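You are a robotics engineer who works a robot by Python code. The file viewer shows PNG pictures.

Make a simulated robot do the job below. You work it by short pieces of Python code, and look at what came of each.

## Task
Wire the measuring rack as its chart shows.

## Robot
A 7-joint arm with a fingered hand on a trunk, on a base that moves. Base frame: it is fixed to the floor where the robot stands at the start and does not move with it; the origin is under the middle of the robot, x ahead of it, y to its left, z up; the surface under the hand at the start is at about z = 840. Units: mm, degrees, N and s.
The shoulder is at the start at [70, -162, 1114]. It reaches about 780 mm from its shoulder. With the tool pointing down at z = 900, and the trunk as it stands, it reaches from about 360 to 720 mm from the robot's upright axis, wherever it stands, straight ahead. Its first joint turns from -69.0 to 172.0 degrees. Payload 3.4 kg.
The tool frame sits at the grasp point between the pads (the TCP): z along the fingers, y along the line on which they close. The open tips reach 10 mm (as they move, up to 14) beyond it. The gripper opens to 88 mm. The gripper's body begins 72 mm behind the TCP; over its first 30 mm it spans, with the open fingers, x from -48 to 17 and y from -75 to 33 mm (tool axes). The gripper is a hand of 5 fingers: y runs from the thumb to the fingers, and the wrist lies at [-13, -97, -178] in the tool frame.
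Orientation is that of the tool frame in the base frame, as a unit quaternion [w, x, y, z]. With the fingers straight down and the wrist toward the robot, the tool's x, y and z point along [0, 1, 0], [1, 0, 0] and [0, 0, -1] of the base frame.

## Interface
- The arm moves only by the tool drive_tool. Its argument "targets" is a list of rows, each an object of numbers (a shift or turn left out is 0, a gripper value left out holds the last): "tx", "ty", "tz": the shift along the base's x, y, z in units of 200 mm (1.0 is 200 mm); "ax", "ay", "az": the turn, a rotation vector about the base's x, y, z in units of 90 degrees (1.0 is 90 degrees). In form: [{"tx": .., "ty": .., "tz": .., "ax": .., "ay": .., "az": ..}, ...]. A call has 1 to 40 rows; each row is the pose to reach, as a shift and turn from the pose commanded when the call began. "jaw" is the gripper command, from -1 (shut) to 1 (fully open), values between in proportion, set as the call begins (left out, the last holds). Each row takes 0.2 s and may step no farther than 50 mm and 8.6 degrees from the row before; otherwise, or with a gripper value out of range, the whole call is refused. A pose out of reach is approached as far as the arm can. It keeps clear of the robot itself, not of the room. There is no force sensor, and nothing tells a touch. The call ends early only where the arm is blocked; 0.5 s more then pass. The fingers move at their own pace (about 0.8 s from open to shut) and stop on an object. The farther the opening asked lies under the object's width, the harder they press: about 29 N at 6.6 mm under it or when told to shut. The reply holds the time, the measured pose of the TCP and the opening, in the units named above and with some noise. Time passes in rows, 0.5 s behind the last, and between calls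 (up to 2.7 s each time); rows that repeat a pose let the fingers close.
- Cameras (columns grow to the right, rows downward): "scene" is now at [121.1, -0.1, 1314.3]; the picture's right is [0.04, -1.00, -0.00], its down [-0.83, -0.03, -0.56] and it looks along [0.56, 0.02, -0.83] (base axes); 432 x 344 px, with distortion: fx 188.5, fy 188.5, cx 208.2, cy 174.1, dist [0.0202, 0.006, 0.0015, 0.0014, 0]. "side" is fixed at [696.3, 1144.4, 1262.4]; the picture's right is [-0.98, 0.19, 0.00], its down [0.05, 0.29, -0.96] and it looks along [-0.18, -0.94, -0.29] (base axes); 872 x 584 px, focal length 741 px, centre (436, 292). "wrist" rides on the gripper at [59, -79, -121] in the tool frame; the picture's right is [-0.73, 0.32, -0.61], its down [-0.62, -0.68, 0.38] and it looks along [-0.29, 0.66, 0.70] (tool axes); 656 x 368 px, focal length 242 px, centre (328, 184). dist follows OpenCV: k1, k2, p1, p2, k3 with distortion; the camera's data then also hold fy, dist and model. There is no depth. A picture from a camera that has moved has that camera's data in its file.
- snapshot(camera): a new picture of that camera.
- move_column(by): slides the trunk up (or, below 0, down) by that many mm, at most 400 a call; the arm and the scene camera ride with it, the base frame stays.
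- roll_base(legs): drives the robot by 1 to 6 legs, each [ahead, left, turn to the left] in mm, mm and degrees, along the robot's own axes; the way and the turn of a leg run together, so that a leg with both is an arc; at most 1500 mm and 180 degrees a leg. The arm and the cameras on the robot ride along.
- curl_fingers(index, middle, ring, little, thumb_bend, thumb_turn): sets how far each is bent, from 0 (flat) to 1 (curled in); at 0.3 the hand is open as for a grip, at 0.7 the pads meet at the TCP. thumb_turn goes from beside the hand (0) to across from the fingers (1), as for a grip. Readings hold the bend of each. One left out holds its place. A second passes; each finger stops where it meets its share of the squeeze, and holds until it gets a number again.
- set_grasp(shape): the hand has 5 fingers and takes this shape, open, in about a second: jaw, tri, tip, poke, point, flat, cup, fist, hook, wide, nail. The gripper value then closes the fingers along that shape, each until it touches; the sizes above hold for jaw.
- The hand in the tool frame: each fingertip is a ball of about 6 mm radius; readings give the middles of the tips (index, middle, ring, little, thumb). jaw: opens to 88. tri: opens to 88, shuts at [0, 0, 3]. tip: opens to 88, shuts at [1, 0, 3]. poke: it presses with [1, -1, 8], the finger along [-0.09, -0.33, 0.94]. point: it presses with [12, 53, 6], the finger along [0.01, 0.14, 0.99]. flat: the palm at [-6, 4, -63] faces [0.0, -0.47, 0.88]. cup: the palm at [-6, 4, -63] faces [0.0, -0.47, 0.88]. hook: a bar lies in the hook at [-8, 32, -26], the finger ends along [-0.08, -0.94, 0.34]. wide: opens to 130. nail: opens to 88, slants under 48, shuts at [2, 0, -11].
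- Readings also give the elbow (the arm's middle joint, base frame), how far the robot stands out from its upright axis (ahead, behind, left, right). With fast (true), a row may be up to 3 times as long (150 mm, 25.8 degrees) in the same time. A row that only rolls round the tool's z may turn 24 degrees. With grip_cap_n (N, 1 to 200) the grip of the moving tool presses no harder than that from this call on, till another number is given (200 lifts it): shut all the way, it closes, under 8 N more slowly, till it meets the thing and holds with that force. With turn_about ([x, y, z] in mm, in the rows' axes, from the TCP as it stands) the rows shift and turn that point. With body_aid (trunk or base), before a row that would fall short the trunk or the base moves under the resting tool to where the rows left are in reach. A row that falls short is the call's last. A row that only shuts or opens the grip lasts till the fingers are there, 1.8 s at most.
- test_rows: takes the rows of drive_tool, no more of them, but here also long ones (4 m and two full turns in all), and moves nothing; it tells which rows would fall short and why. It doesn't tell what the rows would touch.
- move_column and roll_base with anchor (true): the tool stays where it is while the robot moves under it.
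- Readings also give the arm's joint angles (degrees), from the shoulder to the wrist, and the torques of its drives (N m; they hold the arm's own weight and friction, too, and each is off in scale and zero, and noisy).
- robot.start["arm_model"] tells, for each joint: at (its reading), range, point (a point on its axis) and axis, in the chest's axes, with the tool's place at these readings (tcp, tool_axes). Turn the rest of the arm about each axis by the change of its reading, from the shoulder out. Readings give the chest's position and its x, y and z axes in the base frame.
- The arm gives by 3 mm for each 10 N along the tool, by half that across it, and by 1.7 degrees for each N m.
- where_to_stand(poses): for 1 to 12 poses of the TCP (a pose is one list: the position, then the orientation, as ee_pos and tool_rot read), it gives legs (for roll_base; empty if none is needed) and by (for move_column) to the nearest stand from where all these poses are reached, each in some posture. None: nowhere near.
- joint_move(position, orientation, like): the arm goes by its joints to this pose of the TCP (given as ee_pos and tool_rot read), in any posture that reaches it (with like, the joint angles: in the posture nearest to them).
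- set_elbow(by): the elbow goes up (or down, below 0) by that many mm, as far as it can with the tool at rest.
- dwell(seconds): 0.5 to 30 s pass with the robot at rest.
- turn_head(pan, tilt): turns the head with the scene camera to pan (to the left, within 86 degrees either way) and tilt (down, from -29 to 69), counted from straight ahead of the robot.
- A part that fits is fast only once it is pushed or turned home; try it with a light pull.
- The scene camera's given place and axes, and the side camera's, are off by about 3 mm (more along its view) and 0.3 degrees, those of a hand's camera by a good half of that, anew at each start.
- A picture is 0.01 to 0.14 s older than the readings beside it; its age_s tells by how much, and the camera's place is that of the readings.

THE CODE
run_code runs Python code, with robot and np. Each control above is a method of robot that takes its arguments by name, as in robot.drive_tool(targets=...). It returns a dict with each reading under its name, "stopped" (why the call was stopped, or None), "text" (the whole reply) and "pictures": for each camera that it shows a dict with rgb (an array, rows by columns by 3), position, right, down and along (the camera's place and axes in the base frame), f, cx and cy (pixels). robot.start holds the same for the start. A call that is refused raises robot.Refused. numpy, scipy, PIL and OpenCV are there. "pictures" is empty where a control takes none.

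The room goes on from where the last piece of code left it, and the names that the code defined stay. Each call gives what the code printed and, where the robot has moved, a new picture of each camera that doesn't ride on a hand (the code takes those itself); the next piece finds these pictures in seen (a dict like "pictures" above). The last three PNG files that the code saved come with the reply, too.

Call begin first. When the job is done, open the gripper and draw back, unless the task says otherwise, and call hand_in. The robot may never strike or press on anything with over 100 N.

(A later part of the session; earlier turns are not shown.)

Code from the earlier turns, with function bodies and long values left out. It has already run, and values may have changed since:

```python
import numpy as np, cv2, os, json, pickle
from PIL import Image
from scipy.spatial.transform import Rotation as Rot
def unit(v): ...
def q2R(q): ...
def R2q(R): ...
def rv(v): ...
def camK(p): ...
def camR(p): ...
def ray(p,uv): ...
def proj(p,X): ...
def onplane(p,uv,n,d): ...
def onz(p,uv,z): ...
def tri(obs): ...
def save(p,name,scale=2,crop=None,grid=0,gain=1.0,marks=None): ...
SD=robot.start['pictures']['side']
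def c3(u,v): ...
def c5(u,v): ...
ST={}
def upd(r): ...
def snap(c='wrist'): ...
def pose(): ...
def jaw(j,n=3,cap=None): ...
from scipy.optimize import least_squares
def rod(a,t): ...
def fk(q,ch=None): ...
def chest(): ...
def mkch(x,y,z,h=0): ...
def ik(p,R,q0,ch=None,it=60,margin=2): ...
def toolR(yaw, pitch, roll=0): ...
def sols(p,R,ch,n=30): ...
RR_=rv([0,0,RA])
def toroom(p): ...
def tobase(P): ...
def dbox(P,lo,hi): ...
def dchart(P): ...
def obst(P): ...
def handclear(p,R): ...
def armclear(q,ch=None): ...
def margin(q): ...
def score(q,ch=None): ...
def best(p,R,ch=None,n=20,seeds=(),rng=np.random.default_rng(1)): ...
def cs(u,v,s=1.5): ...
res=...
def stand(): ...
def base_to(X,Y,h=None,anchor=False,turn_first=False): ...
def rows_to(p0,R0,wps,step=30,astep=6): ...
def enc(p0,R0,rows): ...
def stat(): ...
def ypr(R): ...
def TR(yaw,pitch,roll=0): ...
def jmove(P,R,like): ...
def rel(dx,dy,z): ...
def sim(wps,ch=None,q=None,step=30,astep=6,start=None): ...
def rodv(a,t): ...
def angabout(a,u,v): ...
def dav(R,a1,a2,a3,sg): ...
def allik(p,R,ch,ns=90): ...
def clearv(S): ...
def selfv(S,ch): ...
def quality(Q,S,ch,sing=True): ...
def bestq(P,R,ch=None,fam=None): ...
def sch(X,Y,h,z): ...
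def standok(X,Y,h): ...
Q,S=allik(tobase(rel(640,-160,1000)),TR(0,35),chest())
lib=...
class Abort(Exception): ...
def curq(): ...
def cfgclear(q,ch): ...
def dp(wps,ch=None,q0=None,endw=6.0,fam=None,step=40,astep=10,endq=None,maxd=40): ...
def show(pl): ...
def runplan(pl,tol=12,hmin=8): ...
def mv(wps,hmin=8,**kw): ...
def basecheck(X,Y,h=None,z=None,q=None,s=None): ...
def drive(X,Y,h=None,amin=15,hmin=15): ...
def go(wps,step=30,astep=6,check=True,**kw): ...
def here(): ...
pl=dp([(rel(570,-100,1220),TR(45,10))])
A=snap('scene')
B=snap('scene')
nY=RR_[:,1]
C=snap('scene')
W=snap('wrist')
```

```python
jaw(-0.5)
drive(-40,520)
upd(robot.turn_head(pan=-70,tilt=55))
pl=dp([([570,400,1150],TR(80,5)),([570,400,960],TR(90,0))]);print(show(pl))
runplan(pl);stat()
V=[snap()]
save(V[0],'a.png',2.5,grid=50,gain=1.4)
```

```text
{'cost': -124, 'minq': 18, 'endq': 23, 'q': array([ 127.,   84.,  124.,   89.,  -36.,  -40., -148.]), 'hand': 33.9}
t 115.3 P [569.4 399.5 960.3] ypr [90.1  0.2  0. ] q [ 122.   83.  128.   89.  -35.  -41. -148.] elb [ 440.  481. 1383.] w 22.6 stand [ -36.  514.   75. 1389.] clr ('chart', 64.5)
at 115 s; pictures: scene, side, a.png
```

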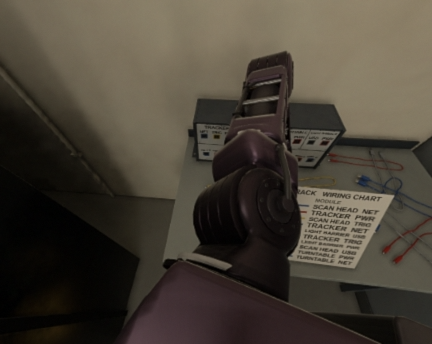

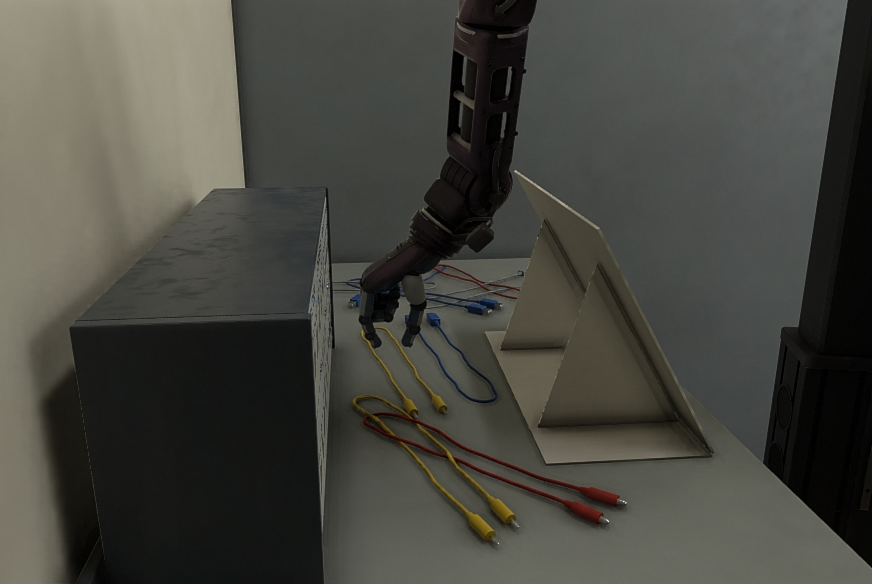

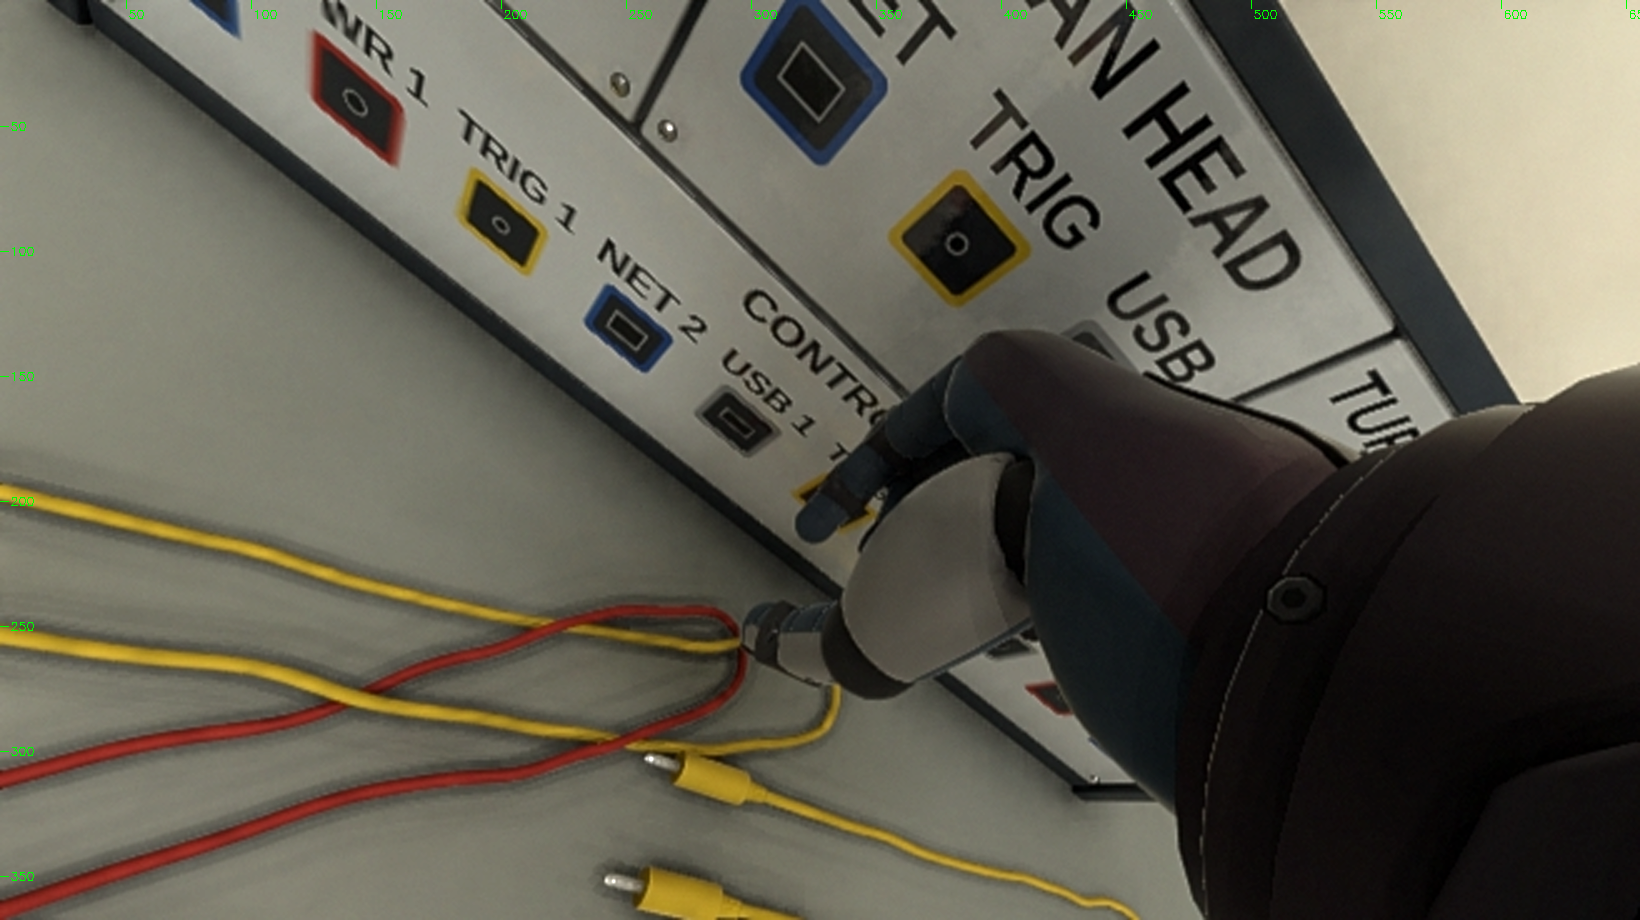

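```python
lib=r'''
def asnap(c='wrist',n=4):
    L=[snap(c) for i in range(n)]
    p=dict(L[0]);p['rgb']=np.mean([l['rgb'].astype(np.float32) for l in L],0).round().astype(np.uint8)
    p['position']=np.mean([l['position'] for l in L],0)
    R=Rot.from_matrix([camR(l) for l in L]).mean().as_matrix();p['right'],p['down'],p['along']=R.T
    p['sd']=np.std([l['position'] for l in L],0);p['st']=dict(ST)
    return p
'''
open('lib8.py','w').write(lib); exec(lib)
for i in range(4):
    p=snap();print(p['position'],p['right'],p['age_s'])
for i in range(4):
    r=upd(robot.dwell(seconds=0.5));print(r['ee_pos'],r['tool_rot'],r['chest position'],r['joint angles'])
V=[]
for Y,z,yaw in [(590,950,90),(500,950,90),(400,950,90),(300,950,90)]:
    pl=mv([([580,Y,z],TR(yaw,0))]);V.append(asnap());stat()
```

```text
[ 522.7  423.  1080.4] [ 0.27 -0.75  0.61] 0.026
[ 522.7  423.  1080.4] [ 0.27 -0.75  0.61] 0.026
[ 522.7  423.  1080.4] [ 0.27 -0.75  0.61] 0.026
[ 522.7  423.  1080.4] [ 0.27 -0.75  0.61] 0.026
[596.6, 358.0, 960.4] [-0.001, 0.731, 0.682, 0.001] [0.8, 515.6, 1388.7] [122.3, 83.2, 127.9, 89.2, -35.1, -40.9, -147.8]
[596.6, 358.0, 960.4] [-0.001, 0.731, 0.682, 0.001] [0.8, 515.6, 1388.7] [122.3, 83.2, 127.9, 89.2, -35.1, -40.9, -147.8]
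[596.6, 357.9, 960.4] [-0.001, 0.731, 0.682, 0.001] [0.8, 515.6, 1388.7] [122.3, 83.2, 127.9, 89.2, -35.1, -40.9, -147.8]
[596.6, 357.9, 960.3] [-0.001, 0.731, 0.682, 0.001] [0.8, 515.6, 1388.7] [122.3, 83.2, 127.9, 89.2, -35.1, -40.9, -147.8]
Traceback (most recent call last):
  File "code20", line 18, in <module>
    pl=mv([([580,Y,z],TR(yaw,0))]);V.append(asnap());stat()
Abort: no plan
at 117 s; pictures: scene, side
```

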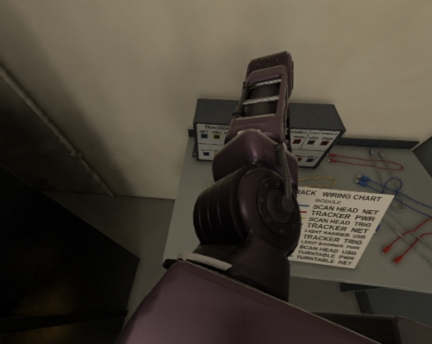

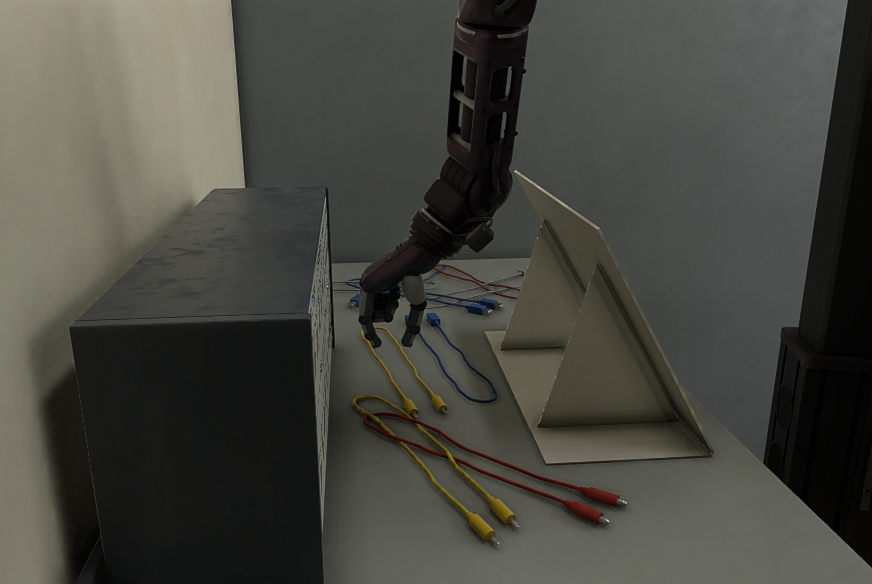

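```python
a=snap();b=snap();print(np.abs(a['rgb'].astype(int)-b['rgb']).mean())
lib=r'''
def asnap(c='wrist',wait=0.6):
    if wait: upd(robot.dwell(seconds=wait))
    p=snap(c);p['st']=dict(ST);return p
'''
open('lib8.py','w').write(lib); exec(lib)
V=[]
go([([580,400,950],TR(90,0))])
for Y in (710,620,514,410,300,190):
    drive(-62 if Y>600 else -40,Y);V.append(asnap());stat()
def rect(p,X=644.,y0=690,y1=90,z0=1095,z1=835,s=3):
    Yg,Zg=np.meshgrid(np.arange(y0,y1,-1/s),np.arange(z0,z1,-1/s))
    P=tobase(np.stack([np.full_like(Yg,X),Yg,Zg],-1).reshape(-1,3))
    c=(P-p['position'])@camR(p);z=np.where(c[:,2]>1,c[:,2],np.nan)
    u=(p['f']*c[:,0]/z+p['cx']).reshape(Yg.shape).astype(np.float32);v=(p['f']*c[:,1]/z+p['cy']).reshape(Yg.shape).astype(np.float32)
    return cv2.remap(p['rgb'],np.nan_to_num(u,nan=-9),np.nan_to_num(v,nan=-9),cv2.INTER_CUBIC)
ims=[save(rect(p,s=1.5),None,1,gain=1.3) for p in V]
Image.fromarray(np.vstack([np.hstack(ims[i:i+2]) for i in (0,2,4)])).save('a.png')
```

```text
0.9707742355956168
t 120.9 P [553.8 597.8 949.7] ypr [89.6 -0.2 -0.2] q [ 123.   86.  130.   85.  -35.  -37. -150.] elb [ 410.  672. 1375.] w 22.6 stand [ -62.  712.   75. 1389.] clr ('chart', 87.2)
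t 123.1 P [554.5 505.3 950.3] ypr [89.8 -0.2 -0.2] q [ 123.   86.  130.   85.  -35.  -37. -150.] elb [ 410.  578. 1373.] w 22.6 stand [ -63.  618.   75. 1388.] clr ('chart', 46.0)
t 125.6 P [578.1 403.7 949.3] ypr [89.8 -0.2 -0.2] q [ 123.   86.  130.   85.  -35.  -37. -150.] elb [ 429.  476. 1374.] w 22.6 stand [ -40.  517.   75. 1389.] clr ('chart', 68.4)
t 127.8 P [577.2 294.9 949.2] ypr [89.9 -0.2 -0.2] q [ 123.   86.  130.   85.  -35.  -37. -150.] elb [ 433.  368. 1373.] w 22.6 stand [ -41.  407.   75. 1388.] clr ('chart', 67.6)
t 130.1 P [578.1 187.1 949.5] ypr [90.  -0.2 -0.1] q [ 123.   86.  130.   85.  -35.  -37. -150.] elb [ 432.  262. 1374.] w 22.6 stand [ -40.  300.   75. 1389.] clr ('chart', 68.1)
t 132.6 P [578.1  78.4 948.9] ypr [90.  -0.2 -0.1] q [ 123.   86.  130.   85.  -35.  -37. -150.] elb [ 435.  149. 1375.] w 22.6 stand [ -41.  190.   75. 1390.] clr ('chart', 68.3)
at 133 s; pictures: scene, side, a.png
```

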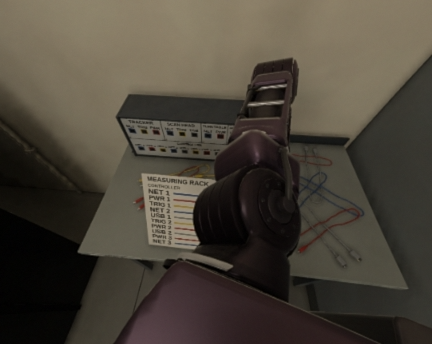

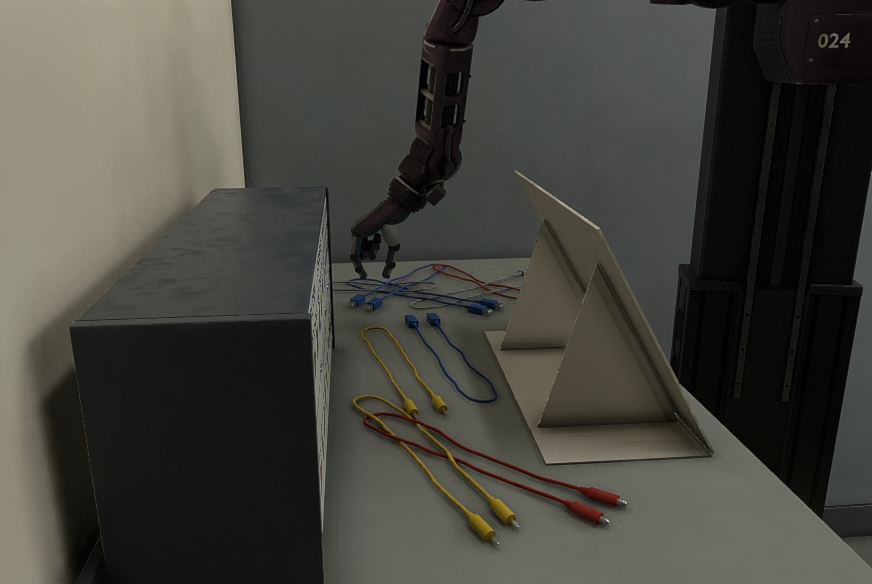

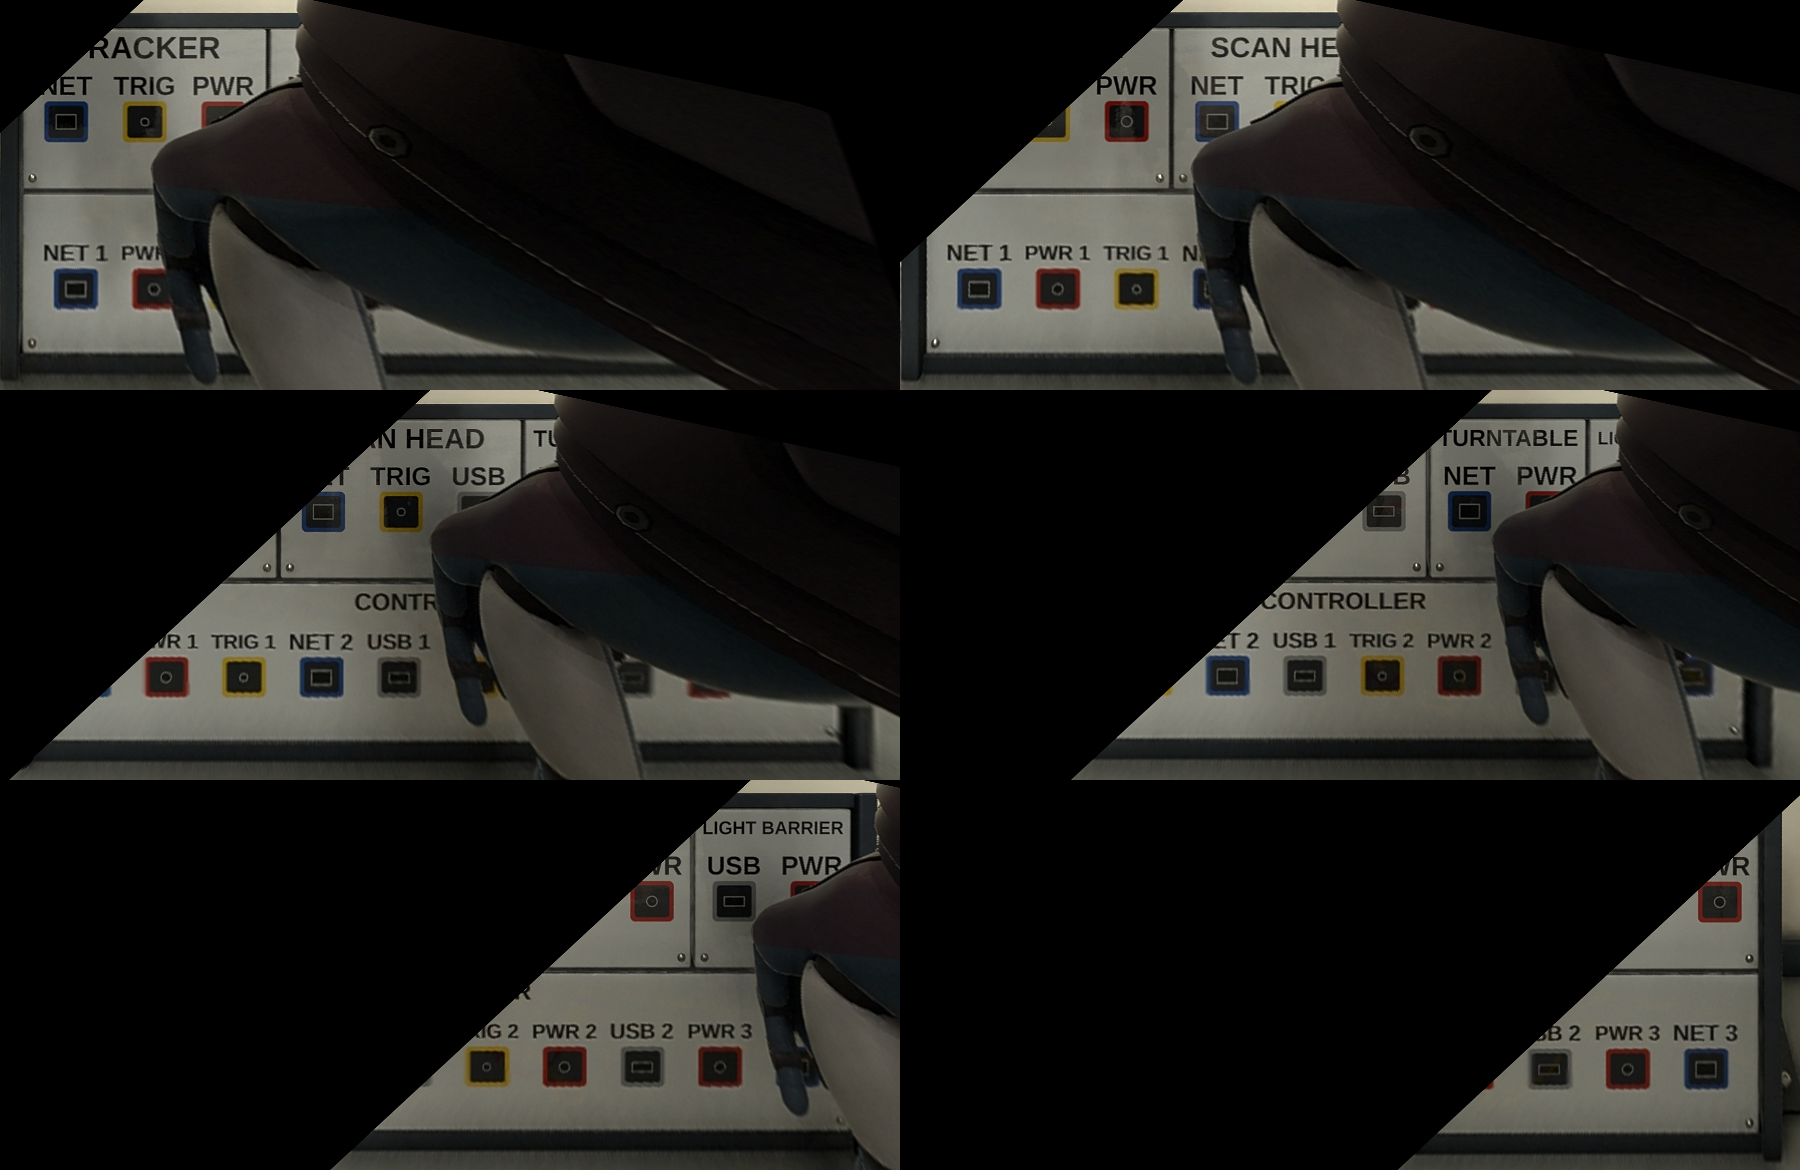

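```python
SOCK={}
for i,Y in enumerate([646,593.3,539,476,422.7,368,310.7,255,200.7,144]): SOCK['T%d'%(i+1)]=np.array([646,Y,1014.])
for i,Y in enumerate([638.7,584.7,530,475,422,367,315,260,207,153]): SOCK['B%d'%(i+1)]=np.array([646,Y,903.])
KIND=dict(zip(['T%d'%i for i in range(1,11)]+['B%d'%i for i in range(1,11)],'N T P N T U N P U P N P T N U T P U P N'.split()))
def srect(p,n,h=20,s=10): 
    c=SOCK[n];return rect(p,c[0],c[1]+h,c[1]-h,c[2]+h,c[2]-h,s)
ims=[srect(V[2],'T4'),srect(V[2],'T5'),srect(V[4],'T9'),srect(V[4],'T8')]
Image.fromarray(save(np.hstack(ims),None,1,gain=1.8)).save('b.png')
drive(-30,400)
for wp in [([560,260,1000],TR(45,20)),([600,230,1010],TR(0,30)),([600,230,920],TR(0,35)),([590,330,920],TR(0,45)),([560,300,900],TR(30,45)),([560,330,980],TR(10,60))]:
    pl=dp([wp]);print(show(pl))
    if pl is None or pl['minq']<8: continue
    runplan(pl);V.append(asnap());stat()
ims=[save(p,None,1,gain=1.3) for p in V[6:]]
ims+=[ims[0]*0]*(6-len(ims))
Image.fromarray(np.vstack([np.hstack(ims[i:i+2]) for i in (0,2,4)])).save('a.png')
```

```text
{'cost': -144, 'minq': 20, 'endq': 25, 'q': array([ 125.,   78.,  120.,  102.,  -16.,  -47., -111.]), 'hand': 18.5}
t 136.1 P [559.3 259.9 998.9] ypr [45.  19.9  0.1] q [ 125.   78.  120.  103.  -15.  -47. -113.] elb [ 444.  387. 1400.] w 22.6 stand [ -31.  397.   75. 1389.] clr ('chart', 44.4)
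{'cost': -147, 'minq': 22, 'endq': 26, 'q': array([ 139.,   78.,  121.,   92.,   46.,  -34., -133.]), 'hand': 43.0}
t 138.5 P [ 599.9  230.4 1009.9] ypr [-0.1 29.9  0.3] q [ 131.   77.  127.   92.   45.  -32. -130.] elb [ 447.  394. 1407.] w 22.6 stand [ -30.  398.   75. 1393.] clr ('chart', 96.5)
{'cost': -113, 'minq': 20, 'endq': 20, 'q': array([ 150.,  101.,  126.,   74.,   39.,  -47., -142.]), 'hand': 33.1}
t 140.4 P [599.5 231.2 919.5] ypr [ 0.2 34.9  0.3] q [ 149.   99.  126.   76.   38.  -47. -140.] elb [ 428.  327. 1316.] w 22.6 stand [ -30.  397.   75. 1387.] clr ('chart', 56.0)
{'cost': -7, 'minq': 10, 'endq': 10, 'q': array([ 160.,  106.,  134.,   81.,   30.,  -72., -140.]), 'hand': 39.0}
t 142.2 P [589.9 330.4 920.5] ypr [ 0.1 45.2  0. ] q [ 163.  105.  129.   82.   31.  -72. -138.] elb [ 420.  338. 1280.] w 22.6 stand [ -31.  398.   75. 1387.] clr ('chart', 26.4)
None
None
at 142 s; pictures: scene, side, b.png, a.png
```

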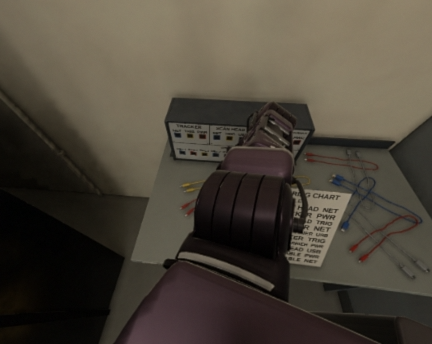

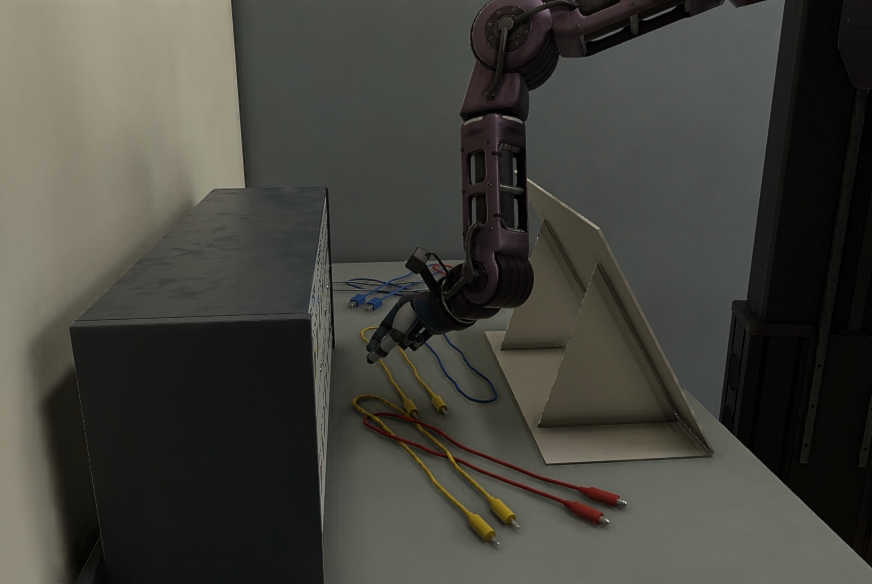

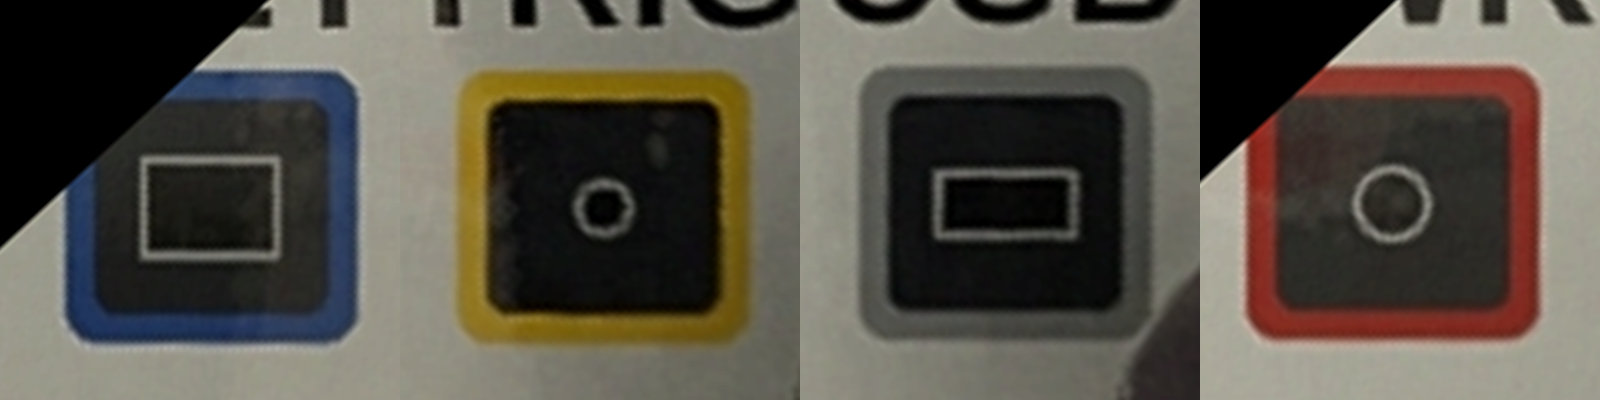

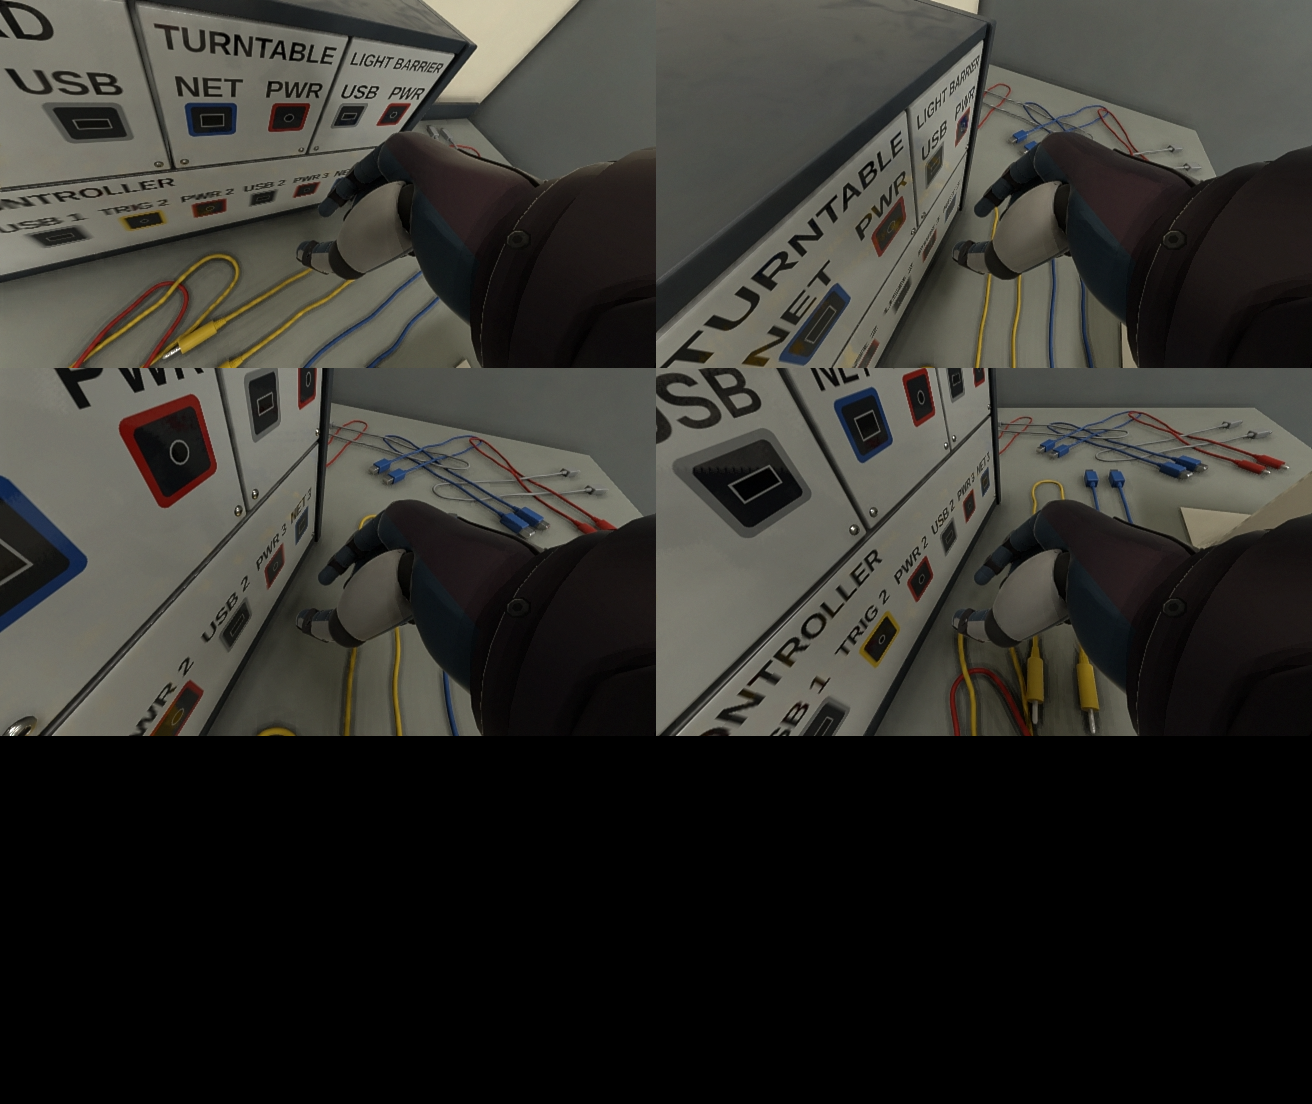

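```python
lib=r'''
HANDPOLY=np.array([(290,245),(300,205),(325,175),(370,135),(400,125),(460,140),(560,145),(656,135),(656,368),(440,368),(420,290),(345,290),(295,270)],np.int32)
HM=np.zeros((368,656),np.uint8);cv2.fillPoly(HM,[HANDPOLY],1)
FCOL={'N':(40,70,125),'T':(165,130,25),'P':(155,42,32),'U':(92,92,86)}
def stempl(k,s=5,h=16):
    g=(np.arange(-h*s*4,h*s*4)+.5)/(4*s);Y,Z=np.meshgrid(g,g)
    def rb(a,b,r):
        q=np.stack([np.abs(Y)-a+r,np.abs(Z)-b+r]);return np.linalg.norm(np.maximum(q,0),axis=0)+np.minimum(q.max(0),0)-r
    im=np.zeros(Y.shape+(3,),np.float32)+(125,125,113)
    im[rb(14.6,13.8,2.8)<0]=FCOL[k];im[rb(11.6,10.8,1.5)<0]=(30,30,28)
    d={'N':rb(6.7,5,0),'U':rb(6.85,3.25,0),'T':np.hypot(Y,Z)-2.7,'P':np.hypot(Y,Z)-3.6}[k]
    im[np.abs(d)<.4]=(150,150,140)
    return cv2.GaussianBlur(cv2.resize(im,None,fx=.25,fy=.25,interpolation=cv2.INTER_AREA),(0,0),.6*s)
TPL={k:stempl(k) for k in 'NTPU'}
def pj(p,P):
    c=(tobase(P)-p['position'])@camR(p)
    return np.stack([p['f']*c[...,0]/c[...,2]+p['cx'],p['f']*c[...,1]/c[...,2]+p['cy']],-1),c[...,2]
def findsock(p,n,sr=7,s=5,mask=None):
    c=SOCK[n];h=16+sr;g=(np.arange(-h*s,h*s)+.5)/s;Y,Z=np.meshgrid(c[1]-g,c[2]-g)
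    uv,z=pj(p,np.stack([np.full_like(Y,c[0]),Y,Z],-1))
    if z.min()<15: return None
    inn=uv[(sr+2)*s:-(sr+2)*s,(sr+2)*s:-(sr+2)*s]
    if inn.min()<1 or inn[...,0].max()>654 or inn[...,1].max()>366: return None
    if (HM if mask is None else mask)[inn[...,1].astype(int),inn[...,0].astype(int)].mean()>.01: return None
    im=cv2.remap(p['rgb'].astype(np.float32),uv[...,0].astype(np.float32),uv[...,1].astype(np.float32),cv2.INTER_CUBIC,borderMode=cv2.BORDER_REPLICATE)
    r=cv2.matchTemplate(im,TPL[KIND[n]],cv2.TM_CCOEFF_NORMED);j,i=np.unravel_index(r.argmax(),r.shape)
    if min(i,j)<1 or max(i,j)>r.shape[0]-2: return None
    di=.5*(r[j,i-1]-r[j,i+1])/(r[j,i-1]-2*r[j,i]+r[j,i+1]);dj=.5*(r[j-1,i]-r[j+1,i])/(r[j-1,i]-2*r[j,i]+r[j+1,i])
    P=c+[0,-((i+di)/s-sr),-((j+dj)/s-sr)]
    return pj(p,P)[0],float(r[j,i]),P-c
def adj(p,x):
    q=dict(p);R=camR(p);q['position']=p['position']+R@x[:3];q['right'],q['down'],q['along']=(R@rv(x[3:6])).T;return q
def adjw(p,x):
    q=dict(p);R=camR(p);q['position']=p['position']+tobase(x[:3]);q['right'],q['down'],q['along']=(rv(tobase(x[3:6]))@R).T;return q
'''
open('lib9.py','w').write(lib); exec(lib)
def collect(V,HE=np.zeros(6),sr=8):
    O=[]
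    for vi,p in enumerate(V):
        for n in SOCK:
            f=findsock(adj(p,HE),n,sr)
            if f and f[1]>0.7: O.append((vi,n,f[0],f[1]))
    return O
names=list(SOCK)
def ba(V,O,sp=0.7,sa=0.1):
    nv=len(V);S0_=np.array([SOCK[n] for n in names])
    def un(x):
        he=x[:6];X0,k,zt,zb,yb,pb=x[6:12];S=S0_.copy()
        S[:10,1]+=x[12:22];S[10:,1]=yb-pb*np.arange(10);S[:10,2]=zt;S[10:,2]=zb;S[:,0]=X0+k*(S[:,1]-390)/1000
        return he,S,x[22:].reshape(nv,6)
    def f(x):
        he,S,d=un(x);C=[adjw(adj(V[i],he),d[i]) for i in range(nv)]
        r=[(pj(C[vi],S[names.index(n)])[0]-uv)/.3 for vi,n,uv,_ in O]
        return np.r_[np.ravel(r),(d/np.array([sp]*3+[sa]*3)).ravel(),he/np.array([2.5]*3+[.3]*3),x[12:22]/20]
    x0=np.r_[np.zeros(6),646,0,1014,903,638,54,np.zeros(10+6*nv)]
    s=least_squares(f,x0,loss='soft_l1');he,S,d=un(s.x)
    return he,S,d,s.x[6:12],s.fun[:2*len(O)].reshape(-1,2)*.3
O=collect(V);print(len(O),[sum(o[0]==i for o in O) for i in range(len(V))])
he,S,d,par,res=ba(V,O);print('he',he,'par',par,'rms',res.std(0));print(S[:10,1]);print(d)
```

```text
Traceback (most recent call last):
  File "code23", line 59, in <module>
    O=collect(V);print(len(O),[sum(o[0]==i for o in O) for i in range(len(V))])
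  File "code23", line 42, in collect
    f=findsock(adj(p,HE),n,sr)
cv2.error: OpenCV(4.12.0) /io/opencv/modules/imgproc/src/templmatch.cpp:1168: error: (-215:Assertion failed) (depth == CV_8U || depth == CV_32F) && type == _templ.type() && _img.dims() <= 2 in function 'matchTemplate'
at 142 s; pictures: none, as the robot has not moved
```

```python
lib=open('lib9.py').read().replace("(0,0),.6*s)","(0,0),.6*s).astype(np.float32)");open('lib9.py','w').write(lib);exec(lib)
def collect(V,HE=np.zeros(6),sr=8):
    O=[]
    for vi,p in enumerate(V):
        for n in SOCK:
            f=findsock(adj(p,HE),n,sr)
            if f and f[1]>0.7: O.append((vi,n,f[0],f[1]))
    return O
names=list(SOCK)
def ba(V,O,sp=0.7,sa=0.1):
    nv=len(V);S0_=np.array([SOCK[n] for n in names])
    def un(x):
        he=x[:6];X0,k,zt,zb,yb,pb=x[6:12];S=S0_.copy()
        S[:10,1]+=x[12:22];S[10:,1]=yb-pb*np.arange(10);S[:10,2]=zt;S[10:,2]=zb;S[:,0]=X0+k*(S[:,1]-390)/1000
        return he,S,x[22:].reshape(nv,6)
    def f(x):
        he,S,d=un(x);C=[adjw(adj(V[i],he),d[i]) for i in range(nv)]
        r=[(pj(C[vi],S[names.index(n)])[0]-uv)/.3 for vi,n,uv,_ in O]
        return np.r_[np.ravel(r),(d/np.array([sp]*3+[sa]*3)).ravel(),he/np.array([2.5]*3+[.3]*3),x[12:22]/20]
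    x0=np.r_[np.zeros(6),646,0,1014,903,638,54,np.zeros(10+6*nv)]
    s=least_squares(f,x0,loss='soft_l1');he,S,d=un(s.x)
    return he,S,d,s.x[6:12],s.fun[:2*len(O)].reshape(-1,2)*.3
O=collect(V);print(len(O),[sum(o[0]==i for o in O) for i in range(len(V))])
he,S,d,par,res=ba(V,O);print('he',he,'par',par,'rms',res.std(0));print(S[:10,1]);print(d)
```

```text
45 [3, 4, 4, 4, 3, 2, 9, 6, 4, 6]
he [-0.25  2.01 -1.67 -0.21 -0.02 -0.11] par [ 646.64   -0.08 1011.78  896.67  637.99   53.94] rms [0.07 0.09]
[644.92 591.05 537.15 476.   421.09 367.18 307.82 253.82 197.28 142.85]
[[ 0.2  -0.08 -0.32  0.   -0.   -0.01]
 [ 0.61 -0.34 -0.65 -0.   -0.01 -0.04]
 [-0.14  0.61  0.11  0.02  0.01  0.03]
 [-0.81 -0.01  0.05 -0.01  0.04 -0.  ]
 [-0.14 -0.88 -0.22 -0.03  0.02 -0.04]
 [ 0.45  0.1   0.24  0.01 -0.04 -0.  ]
 [ 0.01  0.07 -0.17 -0.05  0.02 -0.  ]
 [-0.02 -0.02  0.35 -0.01 -0.01  0.01]
 [ 0.49  0.05 -0.17 -0.01 -0.04  0.03]
 [-1.28  0.35  1.21  0.01  0.01  0.01]]
at 142 s; pictures: none, as the robot has not moved
```

```python
for i,n in enumerate(names): SOCK[n]=S[i].copy()
SOCK['T4'][1]=475.0
HE=he.copy()
O=collect(V,HE,4);he,S,d,par,res=ba(V,O);print(len(O),'he',he,'par',par,'rms',res.std(0));print(S[:10,1])
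for i,n in enumerate(names): SOCK[n]=S[i].copy()
HE=he.copy();VC=[adjw(adj(V[i],HE),d[i]) for i in range(len(V))]
pickle.dump((SOCK,KIND,HE,VC),open('cal.pkl','wb'))
lib=r'''
def xmax(Y,h):
    for X in range(30,-140,-10):
        if standok(X,Y,h): return X
def options(poses,hs=(75,),zs=(1389,),top=4,dX=(0,-60,-120)):
    res={}
    for h in hs:
      for z in zs:
        for Y in range(int(poses[0][0][1])-300,int(poses[0][0][1])+500,40):
            X0=xmax(Y,h)
            if X0 is None: continue
            for X in [X0+a for a in dX]:
                ch=sch(X,Y,h,z);Q,S=allik(tobase(poses[0][0]),poses[0][1],ch,60)
                if not len(Q): continue
                s=quality(Q,S,ch)
                for key in {(int(q[2]>0),int(q[5]>0)) for q in Q}:
                    k=((Q[:,2]>0)==key[0])&((Q[:,5]>0)==key[1]);i=np.where(k,s,-99).argmax()
                    res.setdefault(key,[]).append((round(float(s[i])),X,Y,h,z,Q[i].round(0)))
    for key in sorted(res):
        res[key].sort(key=lambda a:-a[0]);print(key,*res[key][0])
    return res
'''
open('lib10.py','w').write(lib); exec(lib)
for P,R,nm in [([616,150,897],TR(0,35),'B10'),([616,368,897],TR(0,35),'B6'),([616,530,897],TR(0,35),'B3'),([616,421,1012],TR(0,35),'T5'),([530,370,848],TR(90,35),'pick90'),([500,30,848],TR(-90,35),'pick-90'),([500,300,848],TR(-90,35),'pick-90 gap')]:
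    print(nm);options([(P,R)],hs=(60,75,90))
```

```text
50 he [-0.36  2.   -1.52 -0.23 -0.03 -0.09] par [ 646.82    0.31 1011.54  896.39  637.98   53.94] rms [0.08 0.1 ]
[644.91 591.   537.11 475.   421.02 367.23 307.8  253.77 197.24 142.8 ]
B10
(0, 0) 46 30 330 75 1389 [   1.   78.  -97.   79.   34.  -47. -123.]
(0, 1) 38 30 130 90 1389 [  10.   77.  -94.   80. -125.   56.   46.]
(1, 0) 32 30 410 90 1389 [ 138.  118.  106.   58.   23.  -25. -102.]
(1, 1) 25 -30 290 90 1389 [ 145.  110.  118.   58. -128.   32.   40.]
B6
(0, 0) 46 30 428 90 1389 [  -1.   78.  -96.   80.   48.  -46. -123.]
(0, 1) 38 30 348 90 1389 [  10.   77.  -94.   80. -125.   56.   46.]
(1, 0) 29 -20 548 90 1389 [ 140.  113.  118.   56.   46.  -28. -134.]
(1, 1) 29 -20 548 90 1389 [ 140.  113.  118.   56. -134.   28.   46.]
B3
(0, 0) 34 10 510 90 1389 [  11.   77.  -95.   75.   58.  -53. -138.]
(0, 1) 50 -50 510 90 1389 [   5.   73.  -86.   55. -112.   48.   23.]
(1, 0) 53 -60 670 60 1389 [ 18.  16.  76.  58. -57. -45. 111.]
(1, 1) 53 -50 510 75 1389 [ 30.  15.  94.  57.  99.  44. -59.]
T5
(0, 0) 44 0 521 90 1389 [  -2.   97. -103.   96.   42.  -37. -118.]
(0, 1) 52 -90 441 90 1389 [   7.   94.  -95.   72. -107.   41.   20.]
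(1, 0) 42 -30 561 60 1389 [ 48.   8. 104.  94. -54. -38.  57.]
(1, 1) 41 -60 521 60 1389 [  55.    9.  106.   86.  110.   32. -112.]
pick90
(0, 0) 15 30 230 60 1389 [  44.   56. -126.   83.  -30.  -55. -156.]
(0, 1) 15 30 230 60 1389 [  38.   58. -116.   83.  149.   53.   19.]
(1, 0) 15 30 230 90 1389 [ 149.  116.  128.   81.  -43.  -55. -146.]
(1, 1) 15 30 230 90 1389 [149. 116. 128.  81. 137.  55.  34.]
pick-90
(0, 0) 1 30 90 60 1389 [  45.   40. -145.   27.  157.  -77. -144.]
(0, 1) 1 30 90 60 1389 [  45.   40. -145.   27.  -23.   77.   36.]
(1, 0) 1 30 130 60 1389 [  42.   26.  139.   32. -122.  -79. -167.]
(1, 1) 1 30 130 60 1389 [ 42.  26. 139.  32.  58.  79.  13.]
pick-90 gap
(0, 0) 1 30 360 60 1389 [  45.   40. -145.   27.  157.  -77. -144.]
(0, 1) 1 30 360 60 1389 [  45.   40. -145.   27.  -23.   77.   36.]
(1, 0) 1 30 400 60 1389 [  42.   26.  139.   32. -122.  -79. -167.]
(1, 1) 1 30 400 60 1389 [ 42.  26. 139.  32.  58.  79.  13.]
at 142 s; pictures: none, as the robot has not moved
```

```python
mv([([580,300,1000],TR(10,30)),([560,250,1200],TR(30,15))]);stat()
drive(-30,398,90);stat()
F00=lambda Q:(Q[:,2]<0)&(Q[:,5]<0)
pl=dp([([600,330,1200],TR(30,15)),([560,330,1050],TR(45,25))],fam=F00);print(show(pl))
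```

```text
t 147.6 P [ 559.8  250.5 1200.6] ypr [30.  15.1 -0. ] q [144.  43.  86. 119. -45. -25. -72.] elb [ 394.  483. 1556.] w 22.6 stand [ -30.  397.   75. 1386.] clr ('chart', 233.0)
t 149.1 P [ 578.2  410.2 1200.5] ypr [45.2 15.   0. ] q [144.  43.  86. 119. -45. -25. -73.] elb [ 358.  594. 1554.] w 22.6 stand [ -30.  398.   90. 1386.] clr ('chart', 234.8)
None
at 149 s; pictures: scene, side
```

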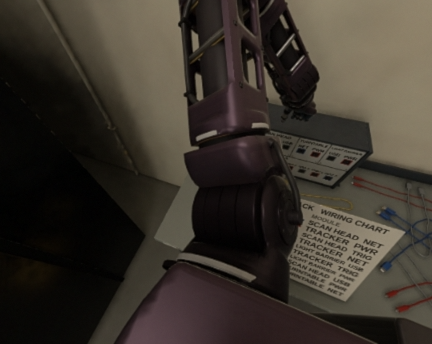

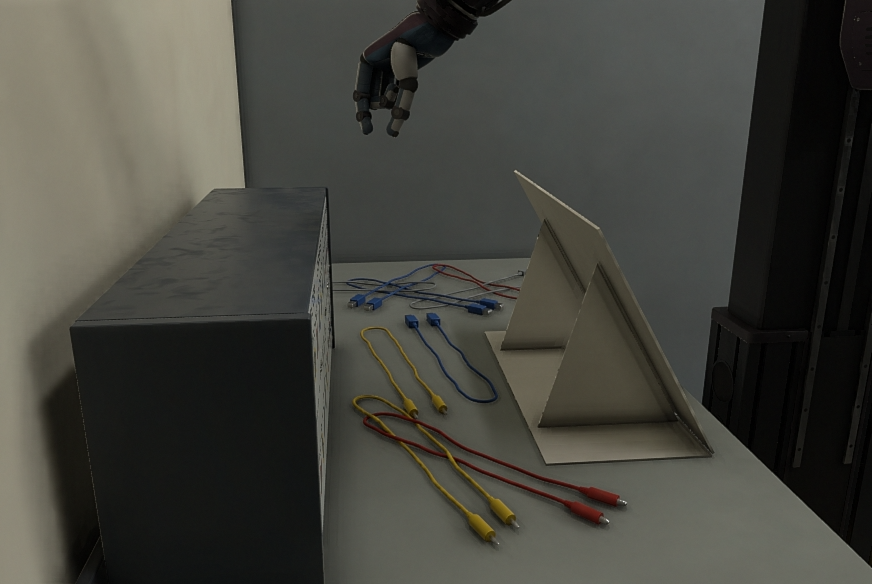

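```python
lib=r'''
def jcheck(qs,ch=None):
    ch=ch or chest();o=[];dev=0;sink=0
    for a,b in zip(qs[:-1],qs[1:]):
        a=np.array(a,float);b=np.array(b,float);pa=fk(a,ch)[0];pb=fk(b,ch)[0]
        for t in np.linspace(0,1,15):
            c=cfgclear(a+(b-a)*t,ch);o.append(c[:3]);p=c[3]
            tt=np.clip((p-pa)@(pb-pa)/max(1,(pb-pa)@(pb-pa)),0,1);dev=max(dev,np.linalg.norm(p-pa-tt*(pb-pa)));sink=max(sink,min(pa[2],pb[2])-p[2])
    return np.min(o,0).round(0),round(dev),round(sink)
def jgo(q):
    c=jcheck([curq(),q])
    if c[0][0]<15 or c[0][1]<15: raise Abort('jcheck %s'%(c,))
    p,R=fk(np.array(q,float))[:2]
    return upd(robot.joint_move(position=[float(x) for x in p],orientation=R2q(R),like=[float(x) for x in q]))
F00=lambda Q:(Q[:,2]<0)&(Q[:,5]<0)
'''
open('lib11.py','w').write(lib); exec(lib)
for qs in [[curq(),[120,90,75,105,-20,-45,-110],[0,90,-45,105,-20,-45,-110]],[curq(),[130,88,60,105,-20,-45,-110],[0,88,-70,105,-20,-45,-110]]]:
    for q in qs: p,R=fk(np.array(q,float))[:2];print(toroom(p).round(0),ypr(R).round(0))
    print(jcheck(qs))
```

```text
[ 578.  410. 1202.] [45. 15. -0.]
[ 484.   52. 1191.] [ 54. -25. -21.]
[ 477.  850. 1119.] [88. 87. 41.]
(array([138., 104., 153.]), 694, 35)
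[ 578.  410. 1202.] [45. 15. -0.]
[ 499.   47. 1236.] [ 57. -29. -25.]
[464. 702. 972.] [67. 54. 38.]
(array([ 32.,  79., 153.]), 759, 18)
at 149 s; pictures: none, as the robot has not moved
```

```python
sc,qt=bestq([580,330,1200],TR(30,20),fam=F00);print(sc,qt.round(0))
q0=curq();qs=[q0+(qt-q0)*t for t in np.linspace(0,1,5)]
for q in qs: p,R,pts,_=fk(np.array(q,float));print(q.round(0),toroom(p).round(0),toroom(pts[3]).round(0))
print(jcheck(qs))
```

```text
27.5 [ -35.  129. -104.  116.  -47.  -27.  -59.]
[144.  43.  86. 119. -45. -25. -73.] [ 578.  410. 1202.] [ 360.  592. 1553.]
[ 99.  64.  39. 118. -45. -25. -69.] [ 446.  187. 1638.] [ 414.  584. 1426.]
[ 54.  86.  -9. 118. -46. -26. -66.] [ 317.  730. 1766.] [ 436.  509. 1393.]
[ 10. 107. -56. 117. -46. -27. -62.] [ 410.  840. 1196.] [ 431.  475. 1456.]
[ -35.  129. -104.  116.  -47.  -27.  -59.] [ 580.  330. 1200.] [ 387.  563. 1530.]
(array([102.,  73., 153.]), 130, 126)
at 149 s; pictures: none, as the robot has not moved
```

```python
qs=[q0+(qt-q0)*t for t in np.linspace(0,1,9)]
for q in qs[1:]:
    try: jgo(q)
    except robot.Refused as e: print(e);break
    if np.abs(curq()-q).max()>15: print('off',q);break
stat()
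upd(robot.turn_head(pan=-86,tilt=55))
for P,R,nm in [([530,340,848],TR(90,35),'pick90')]:
    print(nm);options([(P,R)],hs=(90,))
def c3s(u,v): return (320+(u+.5)/3-.5,230+(v+.5)/3-.5)
print(toroom(onz(SD,[c3s(272,533),c3s(360,523),c3s(485,893),c3s(549,842),c3s(800,850),c3s(850,800)],847)))
```

```text
off [ 99.03  64.41  38.69 118.41 -45.12 -25.38 -69.22]
t 153.1 P [ 444.8  188.8 1638. ] ypr [ 44.7 -36.3 -74.4] q [ 146.   24.   46.  119. -125.   39.  -25.] elb [ 269.  606. 1626.] w 22.6 stand [ -31.  399.   90. 1386.] clr ('chart', 309.1)
pick90
(0, 0) 15 30 40 90 1389 [  18.   65.  -92.   76.  -19.  -52. -155.]
(0, 1) 15 30 120 90 1389 [-16.  65. -59.  81. 148.  52.  24.]
(1, 0) 15 30 200 90 1389 [ 149.  116.  128.   81.  -43.  -55. -146.]
(1, 1) 15 30 200 90 1389 [149. 116. 128.  81. 137.  55.  34.]
[[545.65 338.9  847.  ]
 [507.59 333.65 847.  ]
 [500.7  600.34 847.  ]
 [475.23 575.41 847.  ]
 [395.67 589.24 847.  ]
 [370.08 563.08 847.  ]]
at 154 s; pictures: scene, side
```

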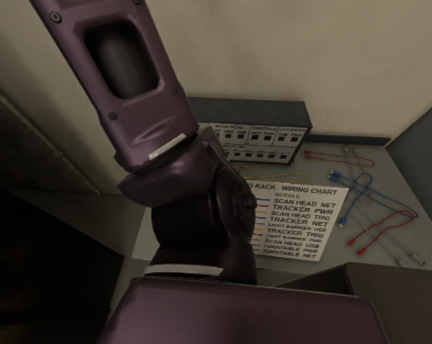

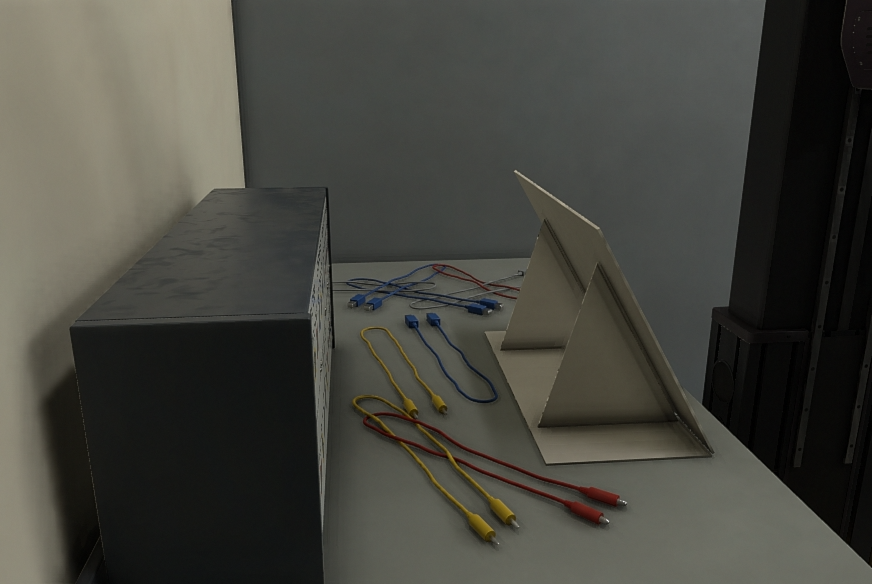

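```python
drive(-330,300)
s=stand()
for tgt,R in [(rel(640,-100,1250),TR(20,20)),(rel(640,-50,1100),TR(0,35))]:
    sc,qt=bestq(tgt,R,fam=F00);print(sc,qt.round(0),jcheck([curq(),qt]))
s=stand();drive(-560,300);s=stand()
tgt,R=rel(620,-60,1100),TR(10,30)
sc,qt=bestq(tgt,R,fam=F00);print(sc,qt.round(0),jcheck([curq(),qt]))
try:
    r=jmove(tgt,R,qt);stat()
except robot.Refused as e: print(e)
```

```text
27.9 [ -37.  128. -111.  105.  -84.  -25.  -13.] (array([166.,  69., 114.]), 757, 227)
40.1 [ -20.  115.  -85.  104.   56.  -30. -129.] (array([160.,  32., 114.]), 738, 87)
34.3 [ -30.  115.  -86.  110.   25.  -26. -106.] (array([394., 240., 114.]), 742, 101)
it found no way there; nothing moved
at 158 s; pictures: scene, side
```

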